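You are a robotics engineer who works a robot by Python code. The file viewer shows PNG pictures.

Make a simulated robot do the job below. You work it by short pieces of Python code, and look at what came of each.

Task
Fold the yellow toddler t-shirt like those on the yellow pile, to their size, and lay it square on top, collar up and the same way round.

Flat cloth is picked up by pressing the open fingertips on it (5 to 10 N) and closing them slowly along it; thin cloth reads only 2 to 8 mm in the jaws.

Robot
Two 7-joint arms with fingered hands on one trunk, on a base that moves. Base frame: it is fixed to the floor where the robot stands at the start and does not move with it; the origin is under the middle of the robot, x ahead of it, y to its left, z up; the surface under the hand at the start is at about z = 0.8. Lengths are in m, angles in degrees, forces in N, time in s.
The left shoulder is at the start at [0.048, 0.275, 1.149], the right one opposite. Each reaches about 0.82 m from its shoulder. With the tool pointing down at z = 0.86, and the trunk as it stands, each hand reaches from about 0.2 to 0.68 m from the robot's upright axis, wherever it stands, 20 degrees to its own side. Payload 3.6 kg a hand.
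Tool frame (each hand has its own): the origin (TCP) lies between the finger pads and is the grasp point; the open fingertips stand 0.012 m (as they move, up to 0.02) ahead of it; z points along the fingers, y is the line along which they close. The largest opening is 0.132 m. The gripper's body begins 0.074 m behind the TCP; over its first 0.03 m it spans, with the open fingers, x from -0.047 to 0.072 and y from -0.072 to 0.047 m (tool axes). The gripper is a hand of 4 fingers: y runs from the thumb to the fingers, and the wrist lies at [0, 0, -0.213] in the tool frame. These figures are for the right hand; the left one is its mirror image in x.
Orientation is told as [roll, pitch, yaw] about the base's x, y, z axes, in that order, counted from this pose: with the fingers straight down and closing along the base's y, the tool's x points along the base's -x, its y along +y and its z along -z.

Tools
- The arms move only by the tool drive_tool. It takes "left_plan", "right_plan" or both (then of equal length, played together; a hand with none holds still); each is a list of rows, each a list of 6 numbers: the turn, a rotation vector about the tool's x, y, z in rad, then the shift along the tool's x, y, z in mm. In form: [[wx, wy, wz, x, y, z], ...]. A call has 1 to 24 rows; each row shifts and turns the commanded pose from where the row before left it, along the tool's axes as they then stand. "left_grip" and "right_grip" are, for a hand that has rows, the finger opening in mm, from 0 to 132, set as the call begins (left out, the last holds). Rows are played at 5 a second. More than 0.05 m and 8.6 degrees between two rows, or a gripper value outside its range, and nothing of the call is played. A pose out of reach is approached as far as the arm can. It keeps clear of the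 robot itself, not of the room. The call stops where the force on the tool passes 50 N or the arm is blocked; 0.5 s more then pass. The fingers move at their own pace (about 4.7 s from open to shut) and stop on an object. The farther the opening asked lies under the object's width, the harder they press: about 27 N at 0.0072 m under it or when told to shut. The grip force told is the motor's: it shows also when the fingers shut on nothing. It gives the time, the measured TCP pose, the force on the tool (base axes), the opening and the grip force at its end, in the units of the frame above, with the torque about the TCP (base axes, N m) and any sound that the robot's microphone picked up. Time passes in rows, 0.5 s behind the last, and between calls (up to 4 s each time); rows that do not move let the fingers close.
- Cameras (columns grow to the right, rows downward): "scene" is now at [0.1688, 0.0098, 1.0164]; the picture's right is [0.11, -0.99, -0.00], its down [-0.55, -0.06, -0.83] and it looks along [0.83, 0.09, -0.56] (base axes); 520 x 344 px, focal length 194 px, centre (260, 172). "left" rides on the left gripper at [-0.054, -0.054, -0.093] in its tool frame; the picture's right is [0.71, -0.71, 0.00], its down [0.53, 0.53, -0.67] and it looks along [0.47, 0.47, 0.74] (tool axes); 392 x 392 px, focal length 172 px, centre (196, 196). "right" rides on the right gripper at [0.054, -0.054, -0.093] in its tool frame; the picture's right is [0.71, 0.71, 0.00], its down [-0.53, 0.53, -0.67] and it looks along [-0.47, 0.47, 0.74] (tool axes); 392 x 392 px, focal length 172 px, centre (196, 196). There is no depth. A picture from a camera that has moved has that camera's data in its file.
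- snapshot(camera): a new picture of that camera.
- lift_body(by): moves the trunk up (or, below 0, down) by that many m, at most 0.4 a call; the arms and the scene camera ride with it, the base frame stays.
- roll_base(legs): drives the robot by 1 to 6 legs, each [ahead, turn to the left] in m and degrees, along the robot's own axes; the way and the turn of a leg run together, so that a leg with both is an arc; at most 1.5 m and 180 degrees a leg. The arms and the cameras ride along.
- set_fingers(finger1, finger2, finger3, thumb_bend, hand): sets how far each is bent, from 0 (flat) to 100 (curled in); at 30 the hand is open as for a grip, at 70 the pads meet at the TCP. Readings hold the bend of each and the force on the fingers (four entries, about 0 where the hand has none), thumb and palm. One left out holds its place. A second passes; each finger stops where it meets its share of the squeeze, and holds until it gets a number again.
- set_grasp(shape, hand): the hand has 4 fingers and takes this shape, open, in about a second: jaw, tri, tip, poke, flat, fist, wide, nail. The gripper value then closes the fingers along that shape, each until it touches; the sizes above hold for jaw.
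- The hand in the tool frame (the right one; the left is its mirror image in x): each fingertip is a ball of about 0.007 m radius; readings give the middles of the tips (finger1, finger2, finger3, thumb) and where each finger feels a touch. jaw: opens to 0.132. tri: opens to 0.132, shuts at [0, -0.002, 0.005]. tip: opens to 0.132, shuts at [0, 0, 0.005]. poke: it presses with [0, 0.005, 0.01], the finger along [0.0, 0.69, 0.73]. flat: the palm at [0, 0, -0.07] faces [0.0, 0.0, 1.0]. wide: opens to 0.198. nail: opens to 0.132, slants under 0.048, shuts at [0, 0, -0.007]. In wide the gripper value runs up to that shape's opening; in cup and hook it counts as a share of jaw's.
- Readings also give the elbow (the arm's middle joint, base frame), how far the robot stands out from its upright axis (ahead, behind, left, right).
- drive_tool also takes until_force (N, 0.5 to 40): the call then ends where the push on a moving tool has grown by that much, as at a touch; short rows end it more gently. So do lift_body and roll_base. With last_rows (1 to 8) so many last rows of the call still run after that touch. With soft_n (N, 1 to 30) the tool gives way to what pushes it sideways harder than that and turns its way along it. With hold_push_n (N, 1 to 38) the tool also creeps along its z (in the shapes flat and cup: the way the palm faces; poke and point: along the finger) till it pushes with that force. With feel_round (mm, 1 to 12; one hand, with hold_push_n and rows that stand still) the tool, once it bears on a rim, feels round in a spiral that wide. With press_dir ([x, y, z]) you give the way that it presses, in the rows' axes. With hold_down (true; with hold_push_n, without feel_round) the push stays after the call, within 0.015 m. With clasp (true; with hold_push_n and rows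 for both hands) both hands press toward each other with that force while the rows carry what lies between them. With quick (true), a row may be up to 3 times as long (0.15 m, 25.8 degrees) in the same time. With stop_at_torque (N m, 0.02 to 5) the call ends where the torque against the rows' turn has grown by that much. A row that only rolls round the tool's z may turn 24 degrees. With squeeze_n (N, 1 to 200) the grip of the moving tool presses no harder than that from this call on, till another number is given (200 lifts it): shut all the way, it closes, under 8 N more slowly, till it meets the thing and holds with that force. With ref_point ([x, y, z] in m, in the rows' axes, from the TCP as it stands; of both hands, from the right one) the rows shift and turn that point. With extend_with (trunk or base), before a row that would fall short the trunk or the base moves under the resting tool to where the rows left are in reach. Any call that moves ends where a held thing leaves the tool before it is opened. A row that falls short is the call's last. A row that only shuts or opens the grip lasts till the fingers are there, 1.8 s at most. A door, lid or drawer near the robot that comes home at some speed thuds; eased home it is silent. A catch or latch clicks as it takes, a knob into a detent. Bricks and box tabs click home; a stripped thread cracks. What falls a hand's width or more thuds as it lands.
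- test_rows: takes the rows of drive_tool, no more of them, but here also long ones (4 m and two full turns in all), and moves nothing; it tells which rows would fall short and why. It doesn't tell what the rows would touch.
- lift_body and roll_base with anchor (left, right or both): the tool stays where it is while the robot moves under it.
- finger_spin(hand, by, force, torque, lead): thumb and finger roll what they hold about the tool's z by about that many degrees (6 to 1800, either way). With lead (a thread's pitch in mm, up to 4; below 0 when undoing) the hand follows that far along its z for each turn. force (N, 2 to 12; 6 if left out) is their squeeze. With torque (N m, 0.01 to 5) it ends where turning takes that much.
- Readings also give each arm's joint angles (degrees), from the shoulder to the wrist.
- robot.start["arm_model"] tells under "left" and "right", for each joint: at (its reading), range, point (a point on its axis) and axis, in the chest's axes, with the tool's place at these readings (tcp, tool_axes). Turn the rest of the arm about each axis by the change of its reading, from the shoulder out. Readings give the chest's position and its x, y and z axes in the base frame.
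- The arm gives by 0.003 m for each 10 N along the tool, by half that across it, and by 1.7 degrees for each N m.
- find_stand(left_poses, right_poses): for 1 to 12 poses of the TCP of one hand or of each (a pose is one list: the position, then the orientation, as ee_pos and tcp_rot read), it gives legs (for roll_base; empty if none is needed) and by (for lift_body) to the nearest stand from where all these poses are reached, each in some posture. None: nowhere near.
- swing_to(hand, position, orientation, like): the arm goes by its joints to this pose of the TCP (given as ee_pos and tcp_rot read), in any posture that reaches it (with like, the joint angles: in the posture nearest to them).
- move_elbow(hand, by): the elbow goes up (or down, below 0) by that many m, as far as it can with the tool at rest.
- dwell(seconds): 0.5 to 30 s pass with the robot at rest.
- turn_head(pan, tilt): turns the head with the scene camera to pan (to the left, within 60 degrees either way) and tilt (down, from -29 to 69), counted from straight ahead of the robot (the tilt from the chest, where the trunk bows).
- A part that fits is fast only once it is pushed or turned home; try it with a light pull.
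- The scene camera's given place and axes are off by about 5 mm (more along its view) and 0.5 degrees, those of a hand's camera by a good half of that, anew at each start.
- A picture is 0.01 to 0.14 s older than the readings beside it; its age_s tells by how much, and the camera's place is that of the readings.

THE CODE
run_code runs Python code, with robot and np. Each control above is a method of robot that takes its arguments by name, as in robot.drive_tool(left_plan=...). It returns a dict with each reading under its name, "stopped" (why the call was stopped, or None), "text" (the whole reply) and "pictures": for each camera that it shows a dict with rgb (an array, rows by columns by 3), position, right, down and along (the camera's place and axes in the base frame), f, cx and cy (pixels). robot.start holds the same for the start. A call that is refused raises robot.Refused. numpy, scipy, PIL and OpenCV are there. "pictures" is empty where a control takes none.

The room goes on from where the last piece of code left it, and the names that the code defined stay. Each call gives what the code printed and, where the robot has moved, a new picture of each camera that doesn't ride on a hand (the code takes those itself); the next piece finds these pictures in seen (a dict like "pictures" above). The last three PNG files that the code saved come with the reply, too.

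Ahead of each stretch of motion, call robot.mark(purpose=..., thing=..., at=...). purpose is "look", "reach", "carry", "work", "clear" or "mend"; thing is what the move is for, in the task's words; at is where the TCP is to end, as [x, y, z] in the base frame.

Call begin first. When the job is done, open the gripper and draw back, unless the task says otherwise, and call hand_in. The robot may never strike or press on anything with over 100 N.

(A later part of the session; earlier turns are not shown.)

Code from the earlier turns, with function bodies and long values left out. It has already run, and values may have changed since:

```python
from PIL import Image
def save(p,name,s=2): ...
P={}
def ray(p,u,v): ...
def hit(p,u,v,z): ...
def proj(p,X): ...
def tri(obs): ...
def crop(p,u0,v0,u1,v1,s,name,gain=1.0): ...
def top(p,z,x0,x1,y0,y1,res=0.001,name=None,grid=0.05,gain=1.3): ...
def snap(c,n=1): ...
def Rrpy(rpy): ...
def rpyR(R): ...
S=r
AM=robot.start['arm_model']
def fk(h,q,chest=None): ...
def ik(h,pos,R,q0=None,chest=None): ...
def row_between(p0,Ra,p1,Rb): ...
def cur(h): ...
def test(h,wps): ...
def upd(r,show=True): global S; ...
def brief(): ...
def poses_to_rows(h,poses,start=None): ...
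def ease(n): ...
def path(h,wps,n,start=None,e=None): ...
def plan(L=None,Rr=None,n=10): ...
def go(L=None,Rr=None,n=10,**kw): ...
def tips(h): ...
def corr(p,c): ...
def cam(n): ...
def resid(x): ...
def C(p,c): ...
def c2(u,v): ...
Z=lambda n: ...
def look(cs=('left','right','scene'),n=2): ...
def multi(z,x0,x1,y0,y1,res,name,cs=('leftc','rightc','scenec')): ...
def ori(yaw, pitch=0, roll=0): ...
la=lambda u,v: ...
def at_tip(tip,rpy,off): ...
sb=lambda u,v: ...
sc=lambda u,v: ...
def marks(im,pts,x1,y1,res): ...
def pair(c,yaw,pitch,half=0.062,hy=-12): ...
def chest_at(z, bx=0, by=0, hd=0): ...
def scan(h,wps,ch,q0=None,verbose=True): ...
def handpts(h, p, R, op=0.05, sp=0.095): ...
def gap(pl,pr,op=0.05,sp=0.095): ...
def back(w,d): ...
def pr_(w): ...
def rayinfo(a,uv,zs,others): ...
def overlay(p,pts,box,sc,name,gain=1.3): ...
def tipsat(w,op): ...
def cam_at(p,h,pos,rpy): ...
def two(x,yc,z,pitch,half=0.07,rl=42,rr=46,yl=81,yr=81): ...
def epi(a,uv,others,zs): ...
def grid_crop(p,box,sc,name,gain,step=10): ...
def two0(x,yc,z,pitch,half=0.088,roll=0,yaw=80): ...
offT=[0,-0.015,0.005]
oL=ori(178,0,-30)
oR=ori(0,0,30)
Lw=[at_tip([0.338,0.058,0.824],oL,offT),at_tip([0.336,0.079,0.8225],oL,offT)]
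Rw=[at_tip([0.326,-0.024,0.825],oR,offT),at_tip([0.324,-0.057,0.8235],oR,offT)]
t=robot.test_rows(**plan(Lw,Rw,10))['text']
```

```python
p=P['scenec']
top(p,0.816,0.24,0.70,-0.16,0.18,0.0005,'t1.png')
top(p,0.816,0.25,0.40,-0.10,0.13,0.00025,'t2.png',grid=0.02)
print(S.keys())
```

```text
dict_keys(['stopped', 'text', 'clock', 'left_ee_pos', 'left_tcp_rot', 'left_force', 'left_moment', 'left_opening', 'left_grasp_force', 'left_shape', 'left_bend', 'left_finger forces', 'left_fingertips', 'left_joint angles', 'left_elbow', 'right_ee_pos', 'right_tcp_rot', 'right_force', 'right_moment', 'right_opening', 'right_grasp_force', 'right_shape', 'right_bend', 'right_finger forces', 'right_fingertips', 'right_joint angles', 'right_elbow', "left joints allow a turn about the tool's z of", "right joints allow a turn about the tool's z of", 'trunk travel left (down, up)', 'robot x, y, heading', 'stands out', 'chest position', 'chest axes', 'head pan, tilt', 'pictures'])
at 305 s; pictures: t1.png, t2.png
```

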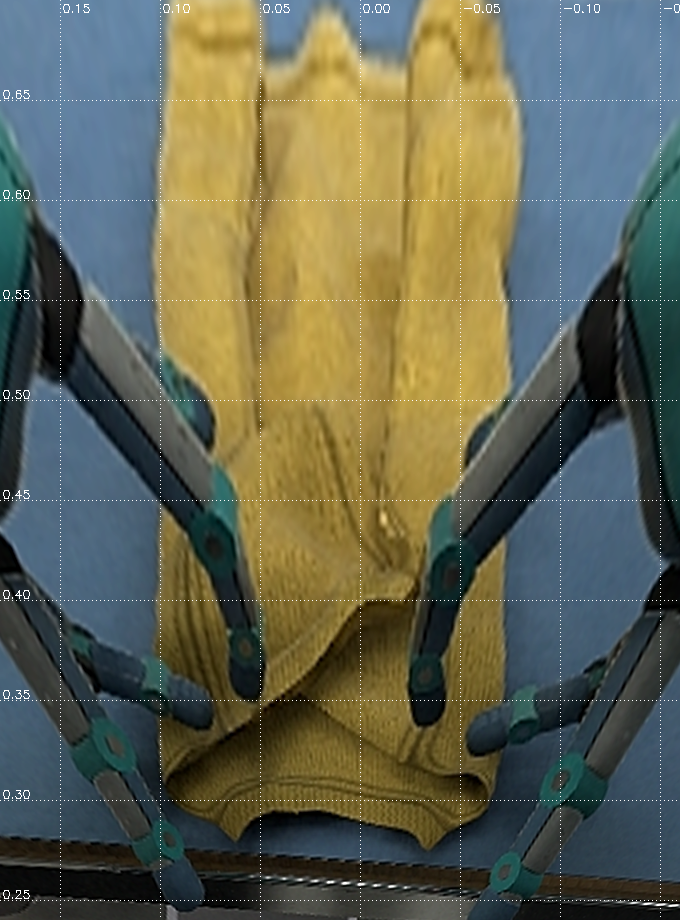

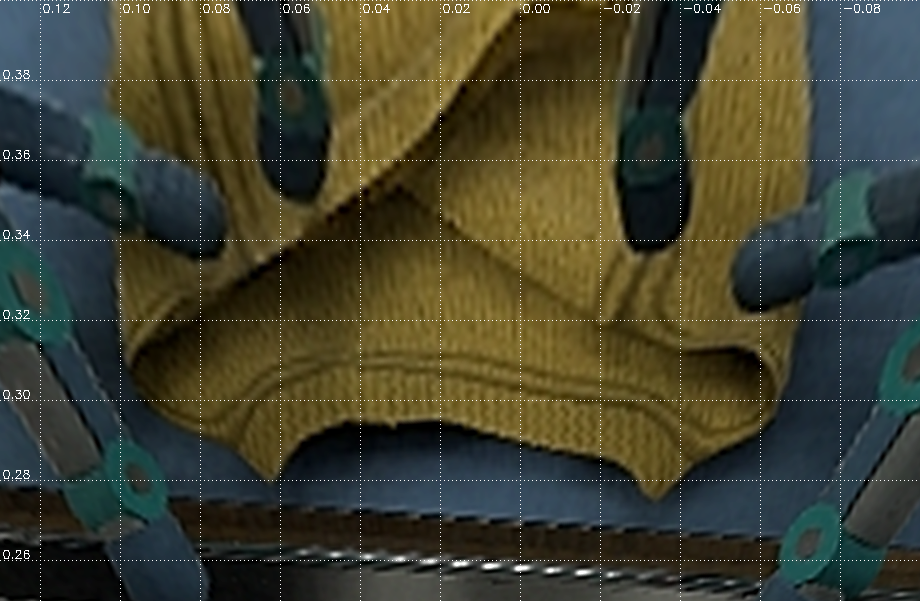

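```python
gL=[0.308,0.083]; gR=[0.303,-0.055]
Lw=[[0.335,0.075,0.862]+ori(178,0,-28),[0.335,0.125,0.885]+ori(125,0,-12),[0.322,0.105,0.875]+ori(84,0,0),[gL[0],gL[1],0.850]+ori(80,0,0)]
Rw=[[0.324,-0.053,0.864]+ori(0,0,28),[0.325,-0.105,0.885]+ori(22,0,12),[0.315,-0.085,0.875]+ori(55,0,0),[gR[0],gR[1],0.850]+ori(80,0,0)]
pl=path('left',Lw,20);pr=path('right',Rw,20)
for a,b in zip(pl,pr):
    la=handpts('left',*a,0.032)[0];lb=handpts('right',*b,0.032)[0]
    print(np.round(a[0],3),np.round(b[0],3),'gap %.3f'%gap(a,b,0.032),'low %.3f %.3f'%(la[:,2].min(),lb[:,2].min()))
print(robot.test_rows(**plan(Lw,Rw,20))['text'])
ch=(np.array(S['chest position']),np.array(S['chest axes']).T)
print(S['chest position'],S['chest axes'])
scan('left',[list(a[0])+list(rpyR(a[1])) for a in pl],chest_at(1.115))
scan('right',[list(a[0])+list(rpyR(a[1])) for a in pr][::3],chest_at(1.115))
print(AM['left']['range'])
```

```text
[0.335 0.071 0.848] [ 0.324 -0.048  0.847] gap 0.054 low 0.832 0.831
[0.335 0.074 0.861] [ 0.324 -0.051  0.859] gap 0.058 low 0.846 0.844
[0.335 0.078 0.865] [ 0.324 -0.055  0.866] gap 0.065 low 0.851 0.852
[0.335 0.084 0.87 ] [ 0.324 -0.064  0.872] gap 0.076 low 0.855 0.858
[0.335 0.091 0.874] [ 0.324 -0.076  0.877] gap 0.092 low 0.860 0.864
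[0.335 0.099 0.877] [ 0.325 -0.089  0.881] gap 0.111 low 0.864 0.869
[0.335 0.107 0.88 ] [ 0.325 -0.101  0.884] gap 0.119 low 0.868 0.874
[0.335 0.114 0.882] [ 0.325 -0.105  0.885] gap 0.114 low 0.872 0.876
[0.335 0.12  0.884] [ 0.324 -0.104  0.885] gap 0.102 low 0.873 0.876
[0.335 0.124 0.885] [ 0.323 -0.102  0.883] gap 0.087 low 0.873 0.876
[0.335 0.125 0.885] [ 0.321 -0.098  0.882] gap 0.070 low 0.874 0.875
[0.334 0.124 0.885] [ 0.319 -0.094  0.88 ] gap 0.052 low 0.876 0.873
[0.333 0.122 0.884] [ 0.317 -0.089  0.877] gap 0.036 low 0.877 0.872
[0.331 0.119 0.882] [ 0.315 -0.085  0.875] gap 0.023 low 0.876 0.870
[0.329 0.115 0.881] [ 0.313 -0.08   0.872] gap 0.012 low 0.875 0.867
[0.326 0.111 0.878] [ 0.311 -0.075  0.867] gap 0.005 low 0.873 0.862
[0.323 0.107 0.876] [ 0.308 -0.069  0.862] gap 0.003 low 0.871 0.857
[0.319 0.101 0.871] [ 0.306 -0.064  0.858] gap 0.002 low 0.866 0.853
[0.313 0.091 0.86 ] [ 0.305 -0.059  0.854] gap 0.001 low 0.855 0.849
[0.308 0.083 0.85 ] [ 0.303 -0.055  0.85 ] gap 0.001 low 0.845 0.845
every row is in reach
left fingertips at the last pose, as now bent (base frame): [[0.325, 0.177, 0.859], [0.293, 0.085, 0.844], [0.292, -0.012, 0.859], [0.322, 0.08, 0.844]]
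right fingertips at the last pose, as now bent (base frame): [[0.285, -0.149, 0.86], [0.288, -0.052, 0.845], [0.319, 0.04, 0.858], [0.317, -0.057, 0.845]]
[0.0096, -0.0001, 1.1151] [[0.9991, 0.0, -0.0421], [0.0, 1.0, 0.0], [0.0421, 0.0, 0.9991]]
   [0.335 0.071 0.848] e 0.0 [ 123.   34. -140.  126.  -52.   -5.  148.] elbow [0.32 0.3  1.29]
   [0.335 0.074 0.861] e 0.0 [ 125.   36. -139.  127.  -52.   -3.  149.] elbow [0.31 0.31 1.31]
   [0.335 0.078 0.865] e 0.0 [ 125.   37. -139.  127.  -54.    0.  147.] elbow [0.31 0.31 1.31]
   [0.335 0.084 0.87 ] e 0.0 [ 125.   38. -138.  127.  -56.    4.  144.] elbow [0.31 0.32 1.31]
   [0.335 0.091 0.874] e 0.0 [ 126.   40. -137.  127.  -58.    8.  140.] elbow [0.3  0.33 1.31]
   [0.335 0.099 0.877] e 0.0 [ 126.   42. -136.  127.  -60.   11.  136.] elbow [0.3  0.33 1.32]
   [0.335 0.107 0.88 ] e 0.0 [ 126.   43. -135.  128.  -62.   14.  131.] elbow [0.3  0.34 1.32]
   [0.335 0.114 0.882] e 0.0 [ 127.   44. -135.  128.  -65.   17.  127.] elbow [0.3  0.34 1.32]
   [0.335 0.12  0.884] e 0.0 [ 127.   44. -134.  128.  -67.   19.  123.] elbow [0.29 0.34 1.32]
   [0.335 0.124 0.885] e 0.0 [ 128.   43. -134.  129.  -69.   21.  119.] elbow [0.29 0.34 1.33]
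   [0.335 0.125 0.885] e 0.0 [ 129.   42. -134.  129.  -71.   22.  115.] elbow [0.29 0.33 1.33]
   [0.334 0.124 0.885] e 0.0 [ 128.   42. -132.  128.  -71.   26.  109.] elbow [0.3  0.33 1.33]
   [0.333 0.122 0.884] e 0.0 [ 127.   41. -130.  127.  -71.   29.  104.] elbow [0.3  0.32 1.32]
   [0.331 0.119 0.882] e 0.0 [ 127.   39. -129.  126.  -71.   31.   99.] elbow [0.3  0.32 1.32]
   [0.329 0.115 0.881] e 0.0 [ 127.   37. -128.  126.  -72.   33.   95.] elbow [0.3  0.31 1.32]
   [0.326 0.111 0.878] e 0.0 [ 127.   36. -127.  126.  -72.   34.   92.] elbow [0.31 0.3  1.32]
   [0.323 0.107 0.876] e 0.0 [ 127.   34. -126.  125.  -73.   35.   89.] elbow [0.31 0.29 1.32]
   [0.319 0.101 0.871] e 0.0 [ 127.   32. -125.  125.  -74.   35.   89.] elbow [0.31 0.28 1.31]
   [0.313 0.091 0.86 ] e 0.0 [ 126.   29. -125.  124.  -76.   34.   91.] elbow [0.31 0.26 1.31]
   [0.308 0.083 0.85 ] e 0.0 [ 125.   26. -125.  124.  -78.   33.   93.] elbow [0.32 0.25 1.3 ]
   [ 0.324 -0.048  0.847] e 0.0 [ 54.  43. -61. 127.  69. -70.  -3.] elbow [ 0.28 -0.44  1.  ]
   [ 0.324 -0.064  0.872] e 0.0 [ 59.  45. -60. 129.  75. -76.  -5.] elbow [ 0.3  -0.44  1.02]
   [ 0.325 -0.101  0.884] e 0.0 [ 65.  48. -61. 130.  80. -83. -17.] elbow [ 0.3  -0.44  1.05]
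   [ 0.323 -0.102  0.883] e 0.0 [ 70.  44. -65. 128.  81. -88. -29.] elbow [ 0.32 -0.42  1.07]
   [ 0.317 -0.089  0.877] e 0.0 [ 74.  39. -69. 125.  81. -92. -41.] elbow [ 0.34 -0.38  1.07]
   [ 0.311 -0.075  0.867] e 0.0 [ 76.  35. -72. 124.  80. -92. -53.] elbow [ 0.34 -0.36  1.07]
   [ 0.305 -0.059  0.854] e 0.0 [ 76.  31. -75. 122.  78. -91. -63.] elbow [ 0.35 -0.35  1.07]
[[-66.0, 170.0], [-23.0, 147.0], [-147.0, 147.0], [2.0, 144.0], [-164.0, 164.0], [-115.0, 115.0], [-172.0, 172.0]]
at 305 s; pictures: scene
```

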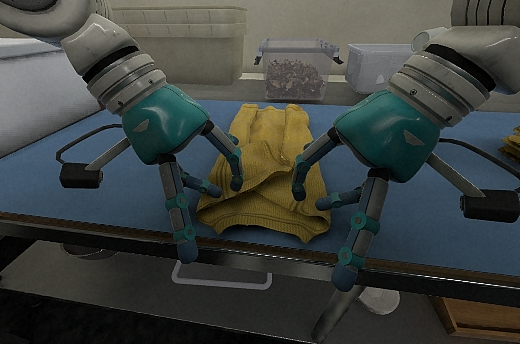

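```python
gL=[0.307,0.083]; gR=[0.304,-0.055]
Lw=[[0.335,0.075,0.862]+ori(178,0,-28),[0.333,0.125,0.885]+ori(120,0,-12),[0.318,0.105,0.875]+ori(78,0,0),[gL[0],gL[1],0.852]+ori(75,0,0)]
Rw=[[0.324,-0.053,0.864]+ori(0,0,28),[0.325,-0.105,0.885]+ori(20,0,12),[0.315,-0.085,0.875]+ori(52,0,0),[gR[0],gR[1],0.852]+ori(75,0,0)]
pl=path('left',Lw,20);pr=path('right',Rw,20)
print([round(gap(a,b,0.032),3) for a,b in zip(pl,pr)])
k=plan(Lw,Rw,20)
robot.mark(purpose='reach',thing='shoulders of the yellow t-shirt',at=[gL[0],gL[1],0.825])
# first rows lift the thumbs with the opening unchanged, then the fingers open on the way
upd(robot.drive_tool(left_plan=k['left_plan'][:3],right_plan=k['right_plan'][:3]))
upd(robot.drive_tool(left_plan=k['left_plan'][3:],right_plan=k['right_plan'][3:],left_grip=34,right_grip=34))
look()
print(tips('left'),tips('right'))
```

```text
[np.float64(0.054), np.float64(0.058), np.float64(0.065), np.float64(0.076), np.float64(0.092), np.float64(0.111), np.float64(0.119), np.float64(0.114), np.float64(0.102), np.float64(0.089), np.float64(0.074), np.float64(0.058), np.float64(0.044), np.float64(0.034), np.float64(0.026), np.float64(0.022), np.float64(0.021), np.float64(0.02), np.float64(0.017), np.float64(0.015)]
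t 305.8 stopped None
  left [0.3352, 0.0785, 0.8663] [26.8, 2.5, 174.3] F [-0.1, -0.5, -0.3] open 0.014 gf 0.1 ff [0.1, 0.0, 0.1, 0.0, 0.1, 0.0] q [126.1, 37.0, -139.0, 127.6, -52.7, 0.0, 145.8]
  right [0.3231, -0.0549, 0.8655] [27.1, 0.0, 0.8] F [-0.1, -0.2, 0.1] open 0.0176 gf 0.0 ff [0.0, 0.1, 0.0, 0.0, 0.0, 0.0] q [57.3, 44.1, -59.3, 128.7, 72.5, -73.8, -1.4]
t 309.6 stopped None
  left [0.307, 0.0828, 0.8522] [0.1, -0.1, 75.0] F [-0.2, -0.2, -0.2] open 0.0324 gf 0.1 ff [0.1, 0.0, 0.1, 0.0, 0.0, 0.1] q [125.7, 26.4, -124.5, 124.4, -78.1, 33.6, 88.1]
  right [0.3034, -0.055, 0.8515] [0.0, 0.3, 74.8] F [-0.1, 0.0, 0.0] open 0.0332 gf 0.0 ff [0.0, 0.0, 0.1, 0.1, 0.0, 0.1] q [76.4, 30.4, -74.9, 121.5, 77.9, -91.3, -59.9]
[[ 0.33243093  0.17494089  0.8618656 ]
 [ 0.28439019  0.08886869  0.84644086]
 [ 0.28297564 -0.0107872   0.86142963]
 [ 0.32984019  0.07689796  0.84615918]] [[ 0.27827013 -0.14749329  0.86200199]
 [ 0.28071497 -0.04886483  0.84630007]
 [ 0.32845931  0.037615    0.85989775]
 [ 0.32694709 -0.06101349  0.84589798]]
at 310 s; pictures: scene, left.png, right.png, scene.png
```

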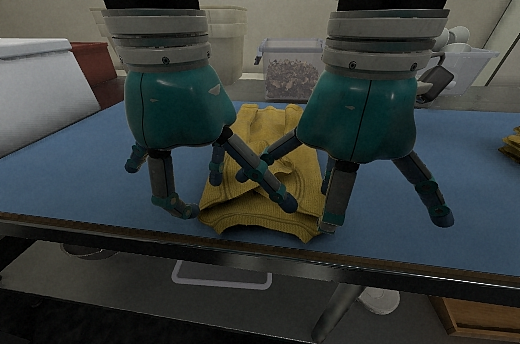

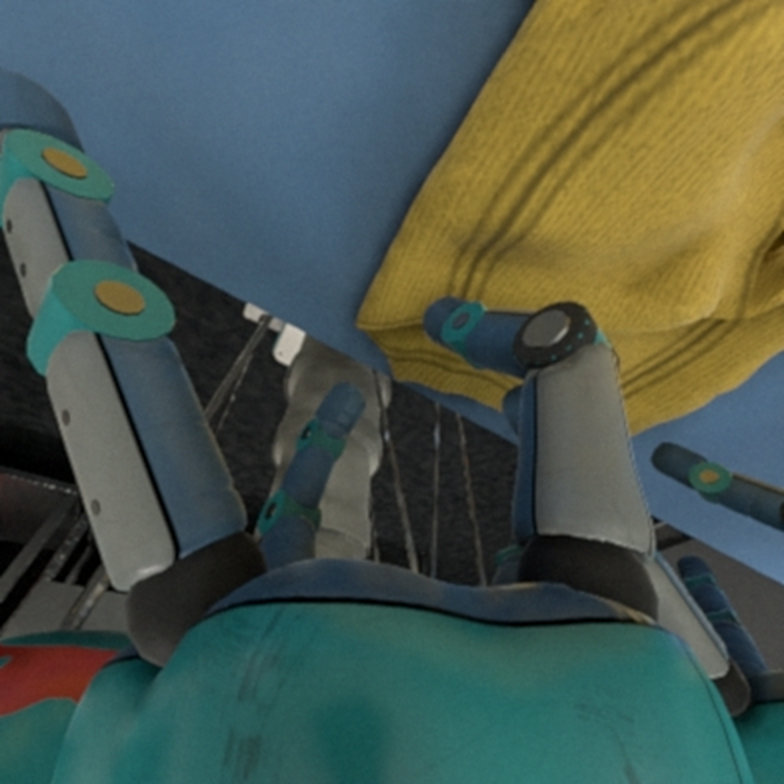

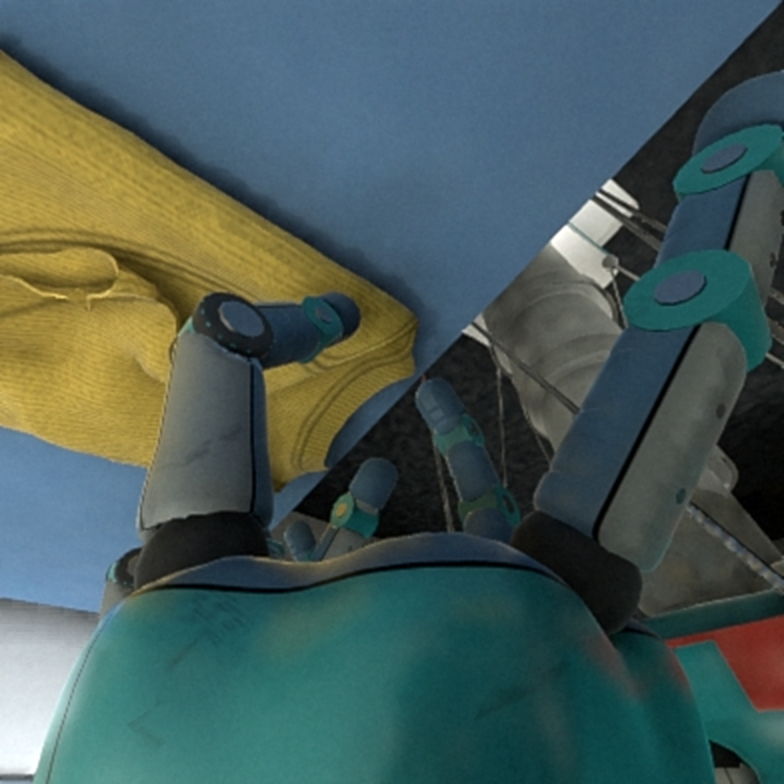

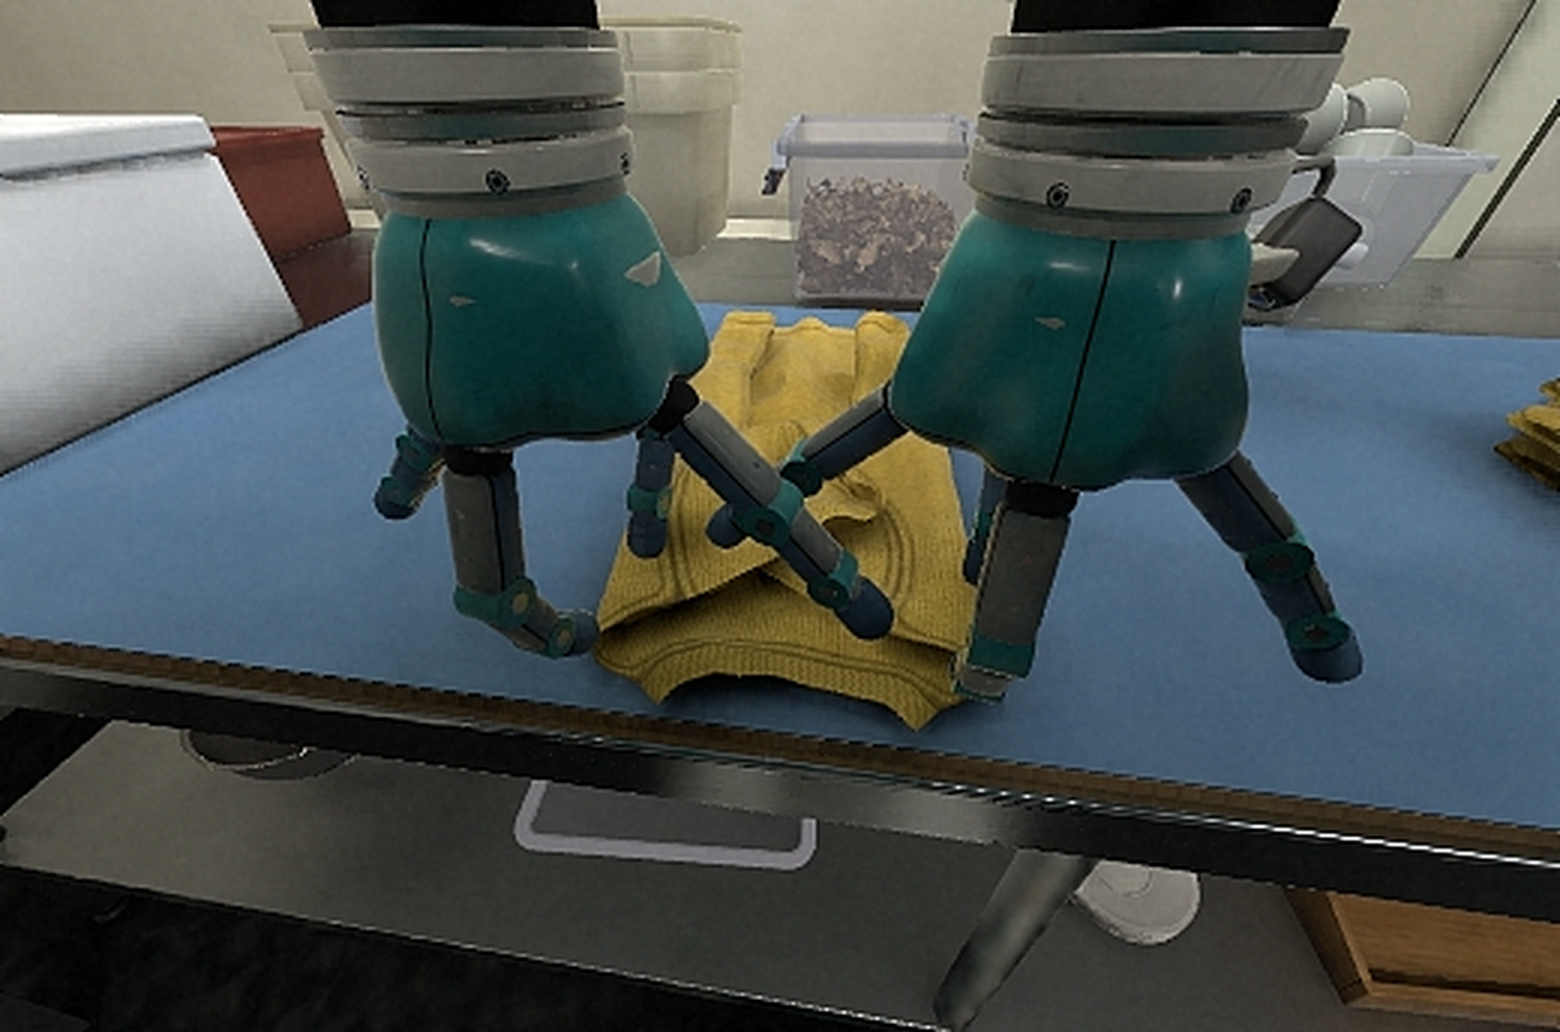

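```python
for h,g in (('left',gL),('right',gR)):
    t=tips(h)
    pts=[(np.r_[t[1][:2],0.811],(255,0,0)),(np.r_[t[3][:2],0.825],(0,0,255))]
    overlay(P[h+'c'],pts,(120,100,290,250),5,h+'_o.png')
a=top(P['leftc'],0.813,0.25,0.38,0.0,0.14,0.0003,None,grid=0.02)
b=top(P['rightc'],0.813,0.25,0.38,-0.12,0.02,0.0003,None,grid=0.02)
Image.fromarray(np.hstack([a,b])).save('t1.png')
```

```text
at 310 s; pictures: left_o.png, right_o.png, t1.png
```

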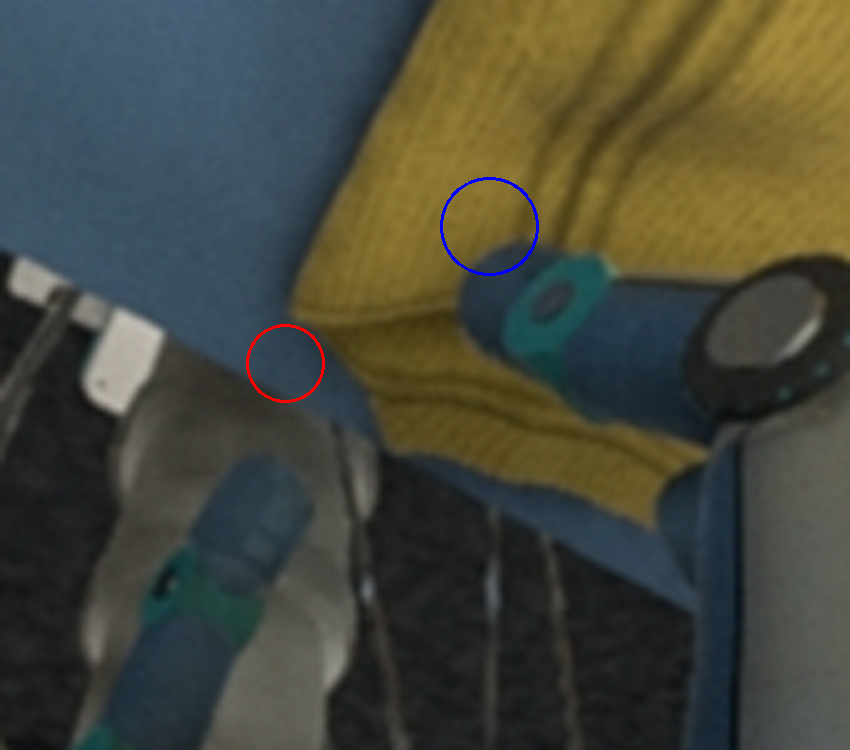

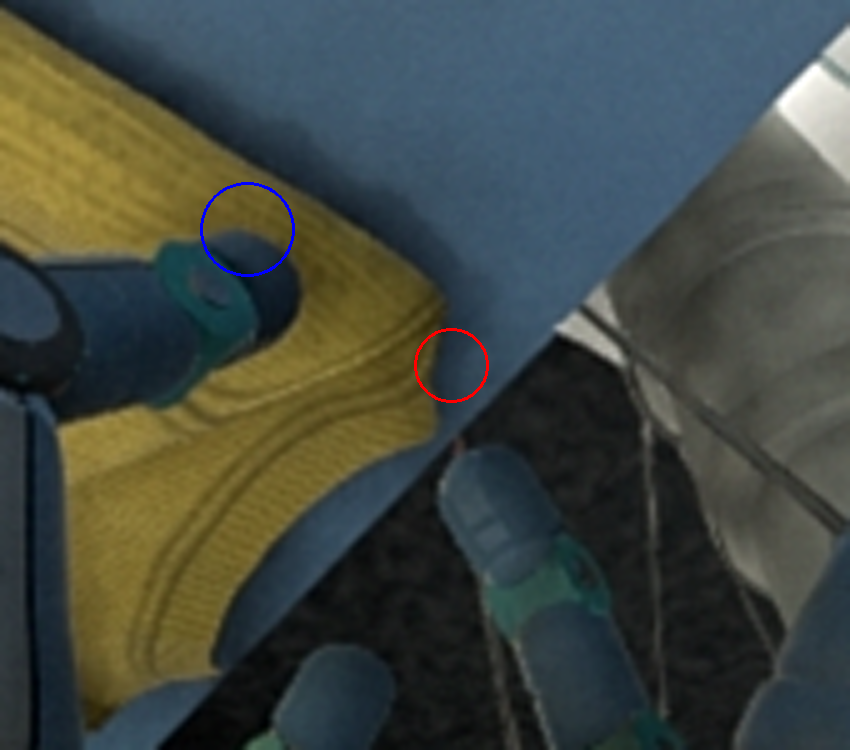

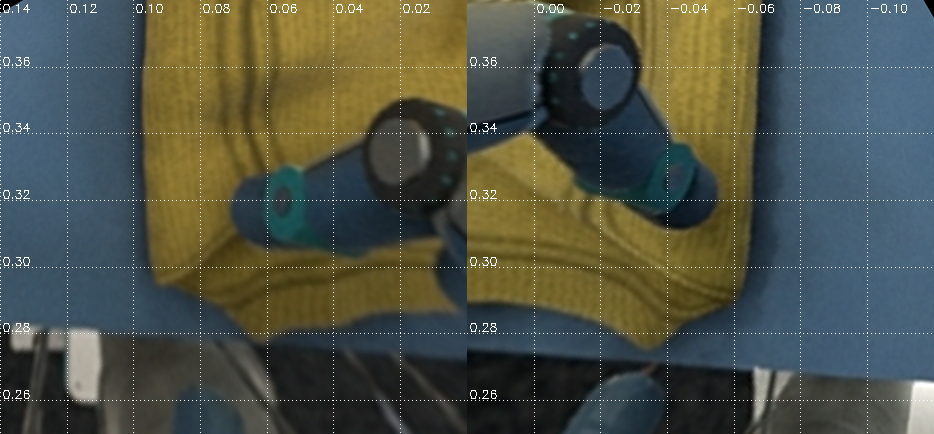

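```python
gL=[0.309,0.082]; gR=[0.303,-0.052]
print(gap(pr_(gL+[0.825]+ori(75)),pr_(gR+[0.825]+ori(75)),0.032))
go([gL+[0.838]+ori(75),gL+[0.8265]+ori(75)],[gR+[0.838]+ori(75),gR+[0.8265]+ori(75)],n=6,until_force=5)
upd(robot.drive_tool(left_plan=Z(4),right_plan=Z(4),hold_push_n=4))
print(tips('left'),tips('right'))
look()
```

```text
0.011317960396465565
t 311.3 stopped None
  left [0.3093, 0.0819, 0.8269] [0.1, -0.1, 75.0] F [0.1, -0.2, -0.1] open 0.0328 gf 0.2 ff [0.0, 0.0, 0.0, 0.0, 0.0, 0.1] q [123.1, 23.2, -126.6, 122.4, -82.5, 31.4, 91.4]
  right [0.303, -0.052, 0.8269] [0.1, -0.1, 74.8] F [0.1, -0.4, 0.7] open 0.0332 gf 0.0 ff [0.0, 0.0, 0.1, 0.0, 0.0, 0.0] q [74.1, 29.5, -77.4, 120.1, 74.1, -89.2, -60.5]
t 312.6 stopped None
  left [0.3104, 0.0816, 0.8241] [-0.3, -0.1, 75.2] F [0.3, 0.2, 4.7] open 0.0336 gf 0.0 ff [0.1, 0.0, 0.0, 0.0, 0.0, 0.1] q [123.0, 22.7, -127.0, 122.2, -83.6, 30.9, 92.6]
  right [0.3034, -0.0523, 0.8253] [-0.1, -0.2, 74.8] F [0.3, -0.7, 4.3] open 0.0344 gf 0.1 ff [0.1, 0.0, 0.1, 0.0, 0.0, 0.0] q [74.0, 29.5, -77.6, 120.1, 73.7, -89.1, -60.5]
[[ 0.33544502  0.17384604  0.83377037]
 [ 0.28780864  0.08757958  0.81817757]
 [ 0.28663901 -0.01205374  0.83333649]
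 [ 0.33245236  0.07609316  0.81891946]] [[ 0.27823022 -0.14487363  0.83496517]
 [ 0.2807357  -0.04612329  0.82005902]
 [ 0.32842415  0.04024483  0.83453451]
 [ 0.32594921 -0.05820274  0.8207414 ]]
at 313 s; pictures: scene, left.png, right.png, scene.png
```

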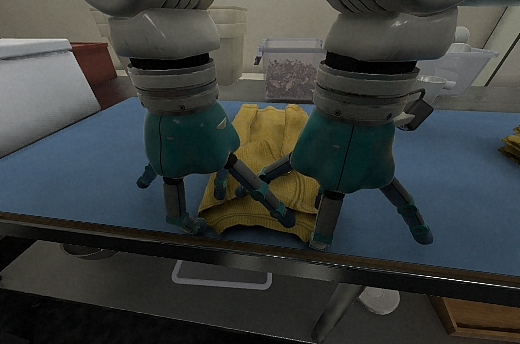

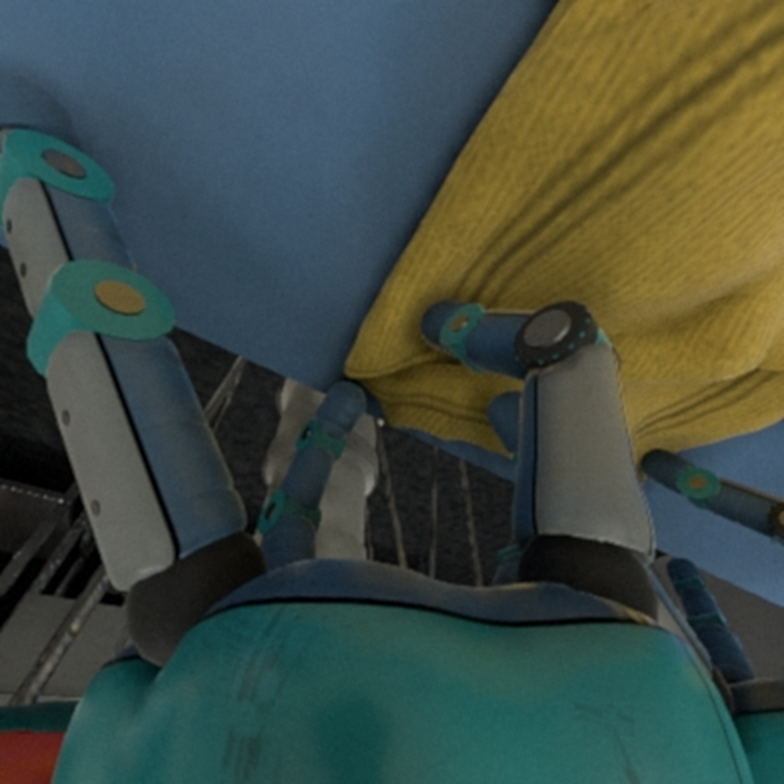

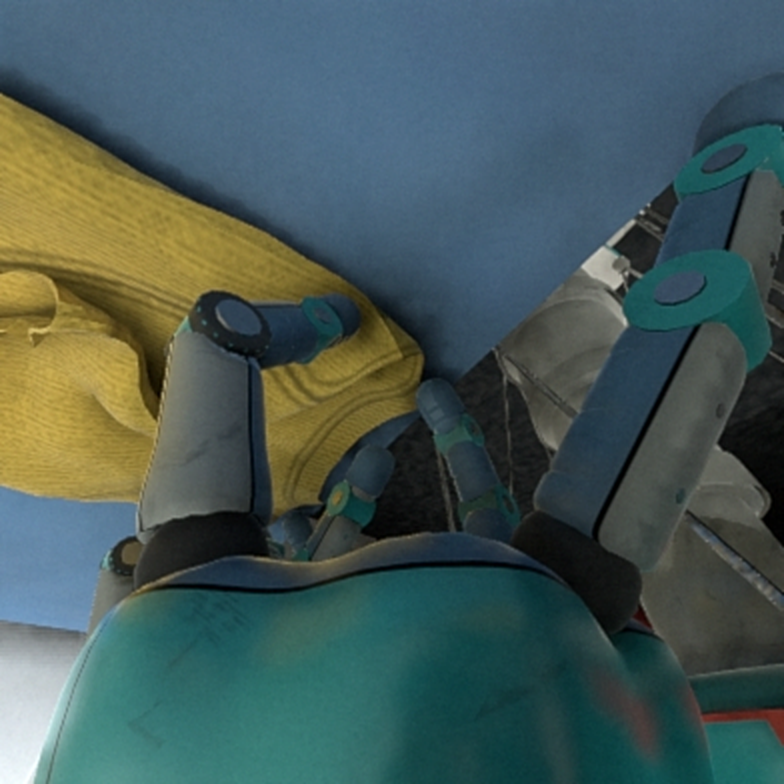

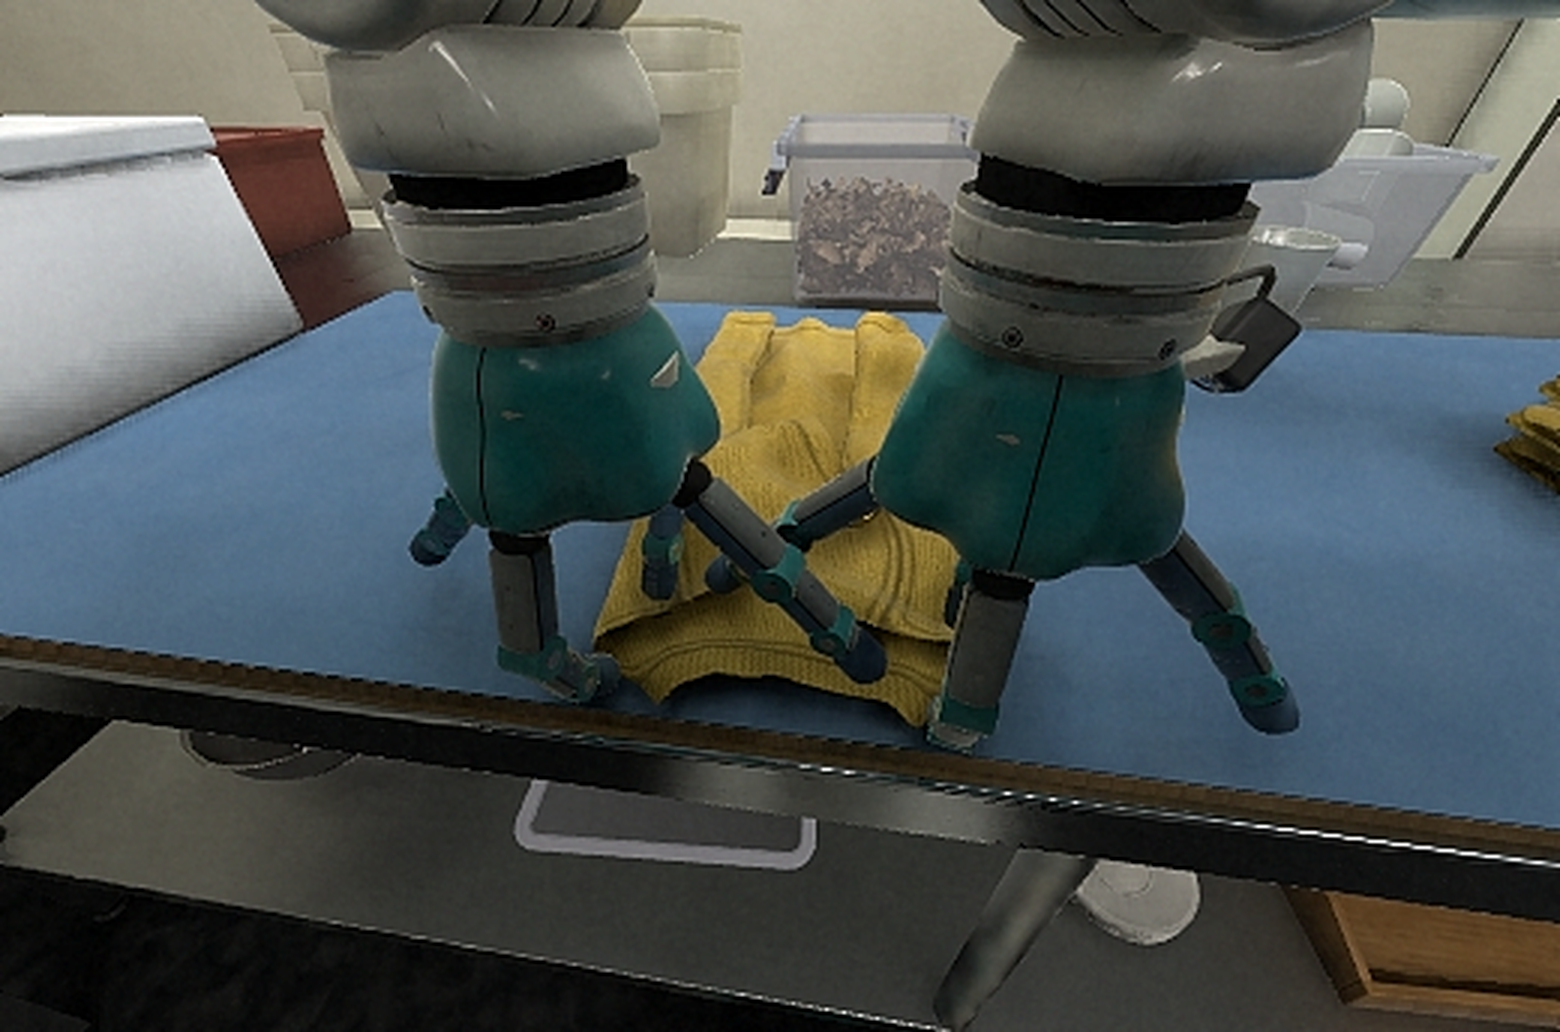

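```python
upd(robot.drive_tool(left_plan=Z(9),right_plan=Z(9),left_grip=0,right_grip=0,hold_push_n=5,squeeze_n=14))
print(tips('left'),tips('right'))
look()
```

```text
t 316.8 stopped None
  left [0.3095, 0.0815, 0.8229] [-0.3, -0.1, 75.1] F [0.7, 0.9, 6.6] open 0.008 gf 14.3 ff [0.1, 0.1, 0.0, 0.0, 0.0, 0.1] q [123.0, 22.5, -127.1, 122.3, -84.0, 30.8, 93.0]
  right [0.3032, -0.0516, 0.8249] [-0.1, -0.2, 74.8] F [0.7, -0.4, 4.9] open 0.0076 gf 13.6 ff [0.0, 0.0, 0.1, 0.0, 0.0, 0.0] q [74.0, 29.4, -77.6, 120.0, 73.6, -89.1, -60.5]
[[0.33109275 0.16185131 0.82194628]
 [0.31237189 0.08053681 0.81851543]
 [0.29038572 0.00919086 0.81867004]
 [0.32487208 0.07772876 0.81818332]] [[ 0.28315227 -0.12541254  0.82093299]
 [ 0.30573936 -0.05258346  0.8201037 ]
 [ 0.32335692  0.02179768  0.82076602]
 [ 0.31995809 -0.05593074  0.82073092]]
at 317 s; pictures: scene, left.png, right.png, scene.png
```

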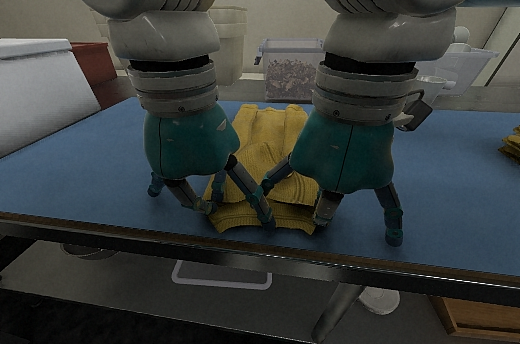

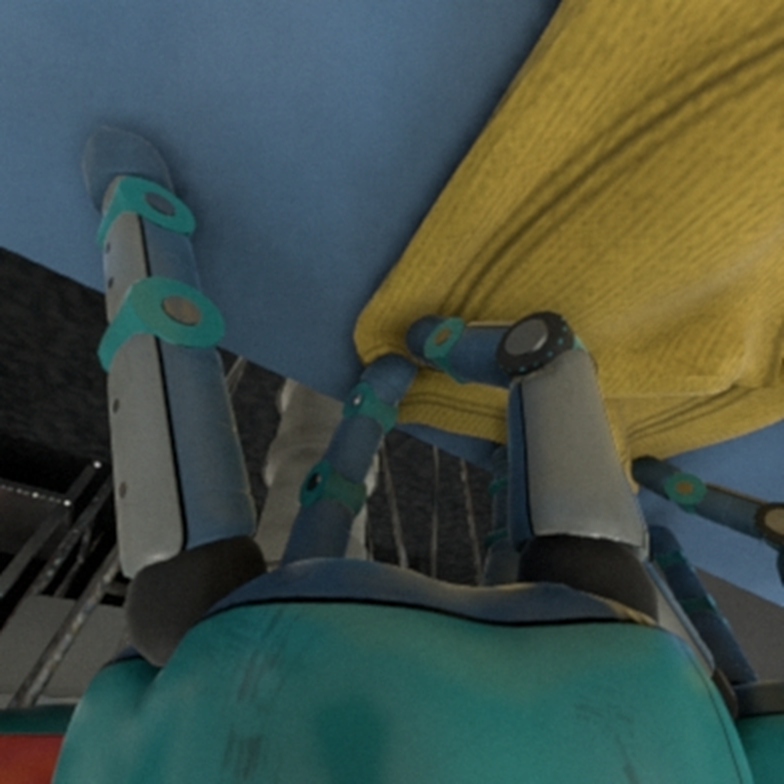

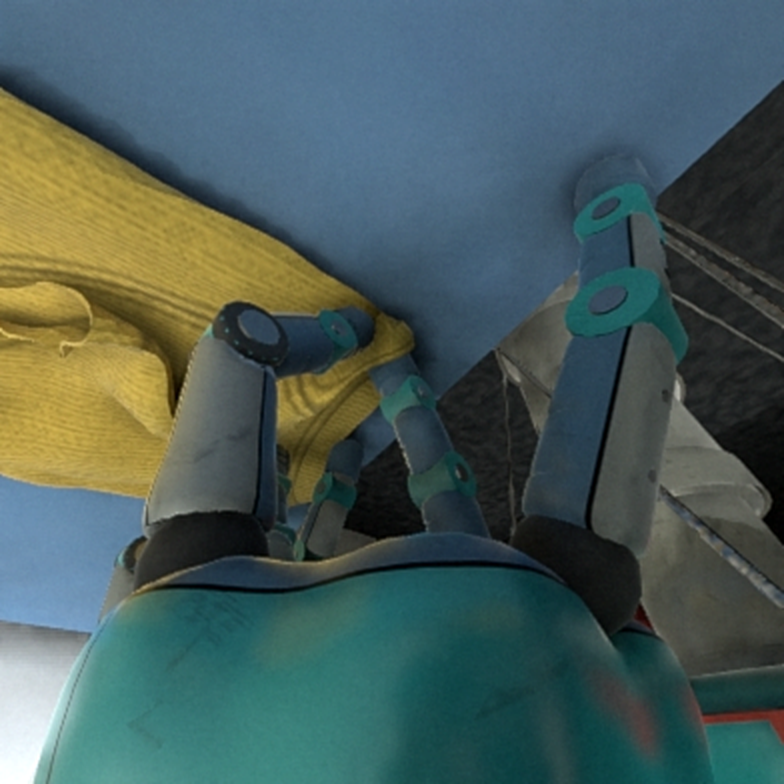

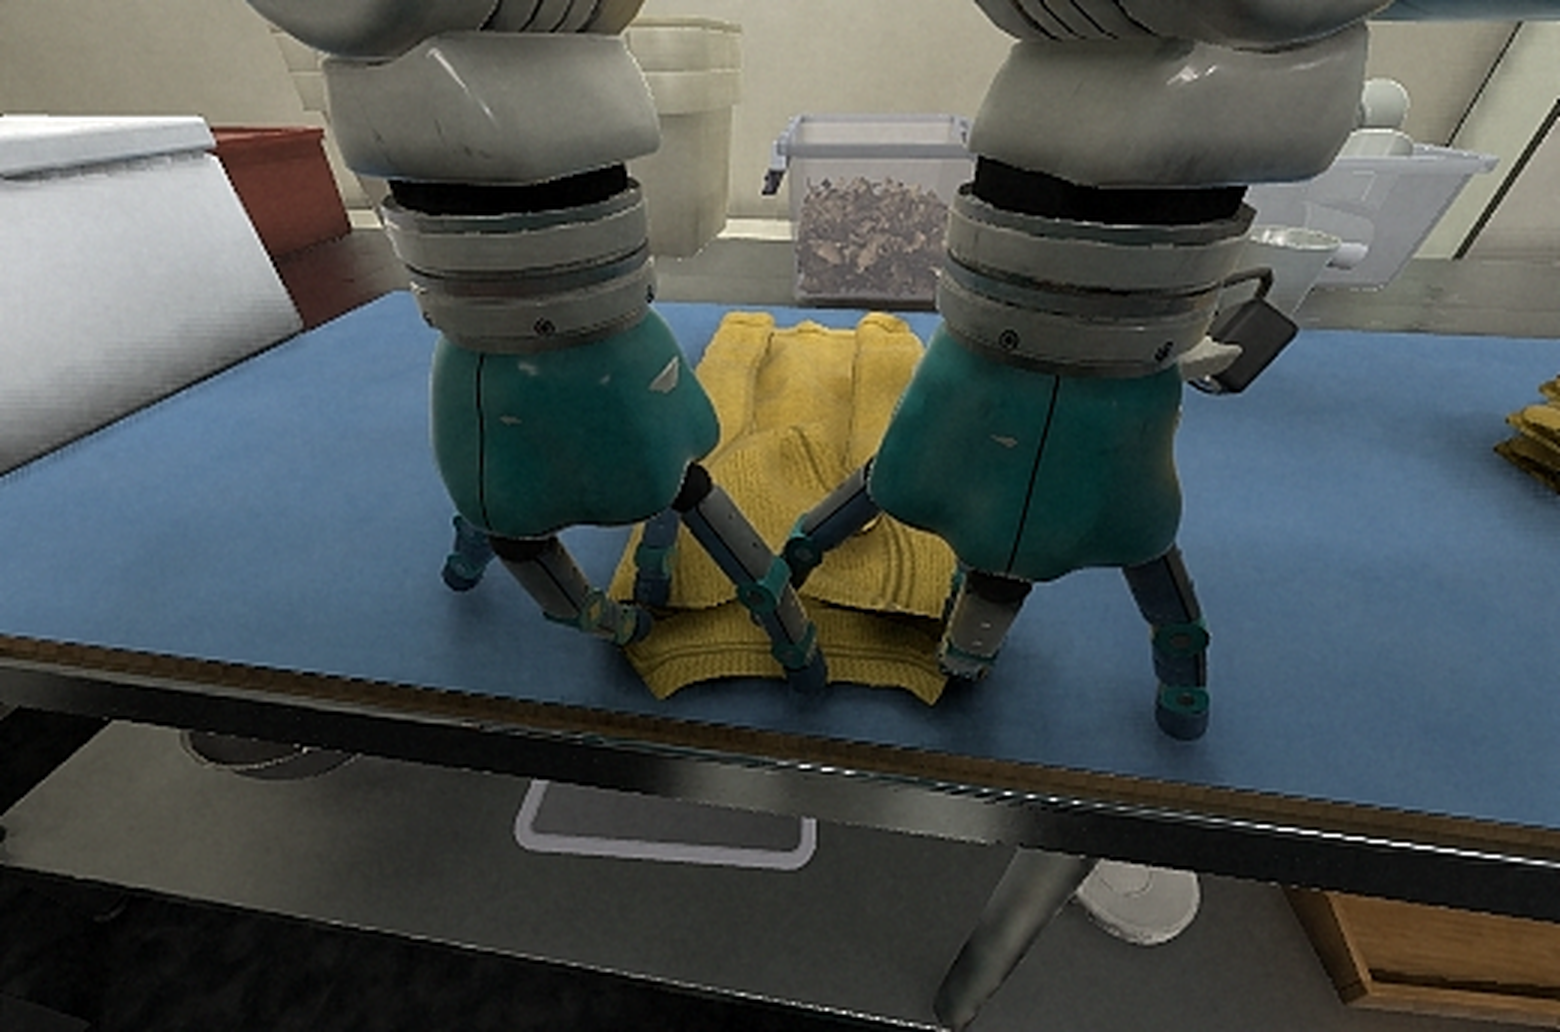

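```python
def sh(x,z,pitch=0,yl=0.083,yr=-0.053,dx=0.003):
    return [x+dx,yl,z]+ori(75,pitch),[x-dx,yr,z]+ori(75,pitch)
W=[sh(0.306,0.87),sh(0.31,0.93),sh(0.32,0.98),sh(0.38,0.99,5),sh(0.45,0.94,12),sh(0.51,0.87,15),sh(0.53,0.845,15)]
print(robot.test_rows(**plan([w[0] for w in W],[w[1] for w in W],24))['text'])
scan('left',[w[0] for w in W],chest_at(1.115));scan('right',[w[1] for w in W],chest_at(1.115))
```

```text
every row is in reach
left fingertips at the last pose, as now bent (base frame): [[0.554, 0.163, 0.836], [0.535, 0.082, 0.838], [0.513, 0.011, 0.844], [0.547, 0.079, 0.835]]
right fingertips at the last pose, as now bent (base frame): [[0.507, -0.126, 0.844], [0.529, -0.053, 0.837], [0.545, 0.021, 0.834], [0.542, -0.057, 0.835]]
   [0.309 0.083 0.87 ] e 0.0 [ 126.   29. -122.  125.  -75.   36.   85.] elbow [0.31 0.26 1.31]
   [0.313 0.083 0.93 ] e 0.0 [ 130.   37. -116.  125.  -65.   45.   76.] elbow [0.29 0.3  1.34]
   [0.323 0.083 0.98 ] e 0.0 [ 133.   42. -112.  123.  -58.   53.   70.] elbow [0.28 0.32 1.35]
   [0.383 0.083 0.99 ] e 0.0 [ 126.   42. -110.  106.  -51.   64.   55.] elbow [0.3  0.32 1.32]
   [0.453 0.083 0.94 ] e 0.0 [ 113.   34. -109.   83.  -48.   72.   40.] elbow [0.34 0.3  1.26]
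   [0.513 0.083 0.87 ] e 0.0 [ 101.   22. -110.   56.  -48.   78.   27.] elbow [0.36 0.26 1.17]
   [0.533 0.083 0.845] e 0.0 [  97.   16. -110.   43.  -49.   81.   21.] elbow [0.36 0.24 1.14]
   [ 0.303 -0.053  0.87 ] e 0.0 [ 78.  31. -73. 122.  80. -92. -60.] elbow [ 0.35 -0.34  1.08]
   [ 0.307 -0.053  0.93 ] e 0.0 [ 84.  32. -67. 122.  89. -96. -59.] elbow [ 0.36 -0.34  1.11]
   [ 0.317 -0.053  0.98 ] e 0.0 [ 88.  33. -61. 119.  96. -99. -61.] elbow [ 0.36 -0.34  1.14]
   [ 0.377 -0.053  0.99 ] e 0.0 [  88.   33.  -61.  103.   99. -101.  -76.] elbow [ 0.36 -0.33  1.14]
   [ 0.447 -0.053  0.94 ] e 0.0 [  85.   27.  -64.   80.   97. -101.  -95.] elbow [ 0.36 -0.31  1.12]
   [ 0.507 -0.053  0.87 ] e 0.0 [  84.   17.  -69.   53.   93.  -98. -113.] elbow [ 0.36 -0.26  1.09]
   [ 0.527 -0.053  0.845] e 0.0 [  84.   11.  -70.   39.   91.  -96. -122.] elbow [ 0.35 -0.23  1.08]
at 317 s; pictures: scene
```

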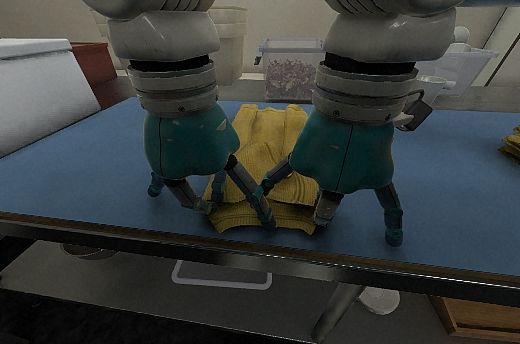

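```python
robot.mark(purpose='work',thing='yellow t-shirt, half fold collar over hem',at=[0.53,0.083,0.845])
W=[sh(0.306,0.86),sh(0.305,0.91),sh(0.308,0.955)]
go([w[0] for w in W],[w[1] for w in W],n=12)
look()
```

```text
t 320.2 stopped None
  left [0.3119, 0.0833, 0.9529] [0.4, 0.2, 75.1] F [-0.3, -0.3, -0.6] open 0.008 gf 14.0 ff [0.0, 0.0, 0.0, 0.0, 0.0, 0.0] q [132.0, 39.9, -114.0, 125.3, -61.0, 48.4, 73.9]
  right [0.3054, -0.0536, 0.9534] [0.2, 0.2, 75.2] F [-0.1, 0.1, -0.3] open 0.0076 gf 14.2 ff [0.0, 0.0, 0.0, 0.0, 0.0, 0.0] q [86.0, 32.7, -63.8, 122.2, 93.3, -97.5, -58.9]
at 320 s; pictures: scene, left.png, right.png, scene.png
```

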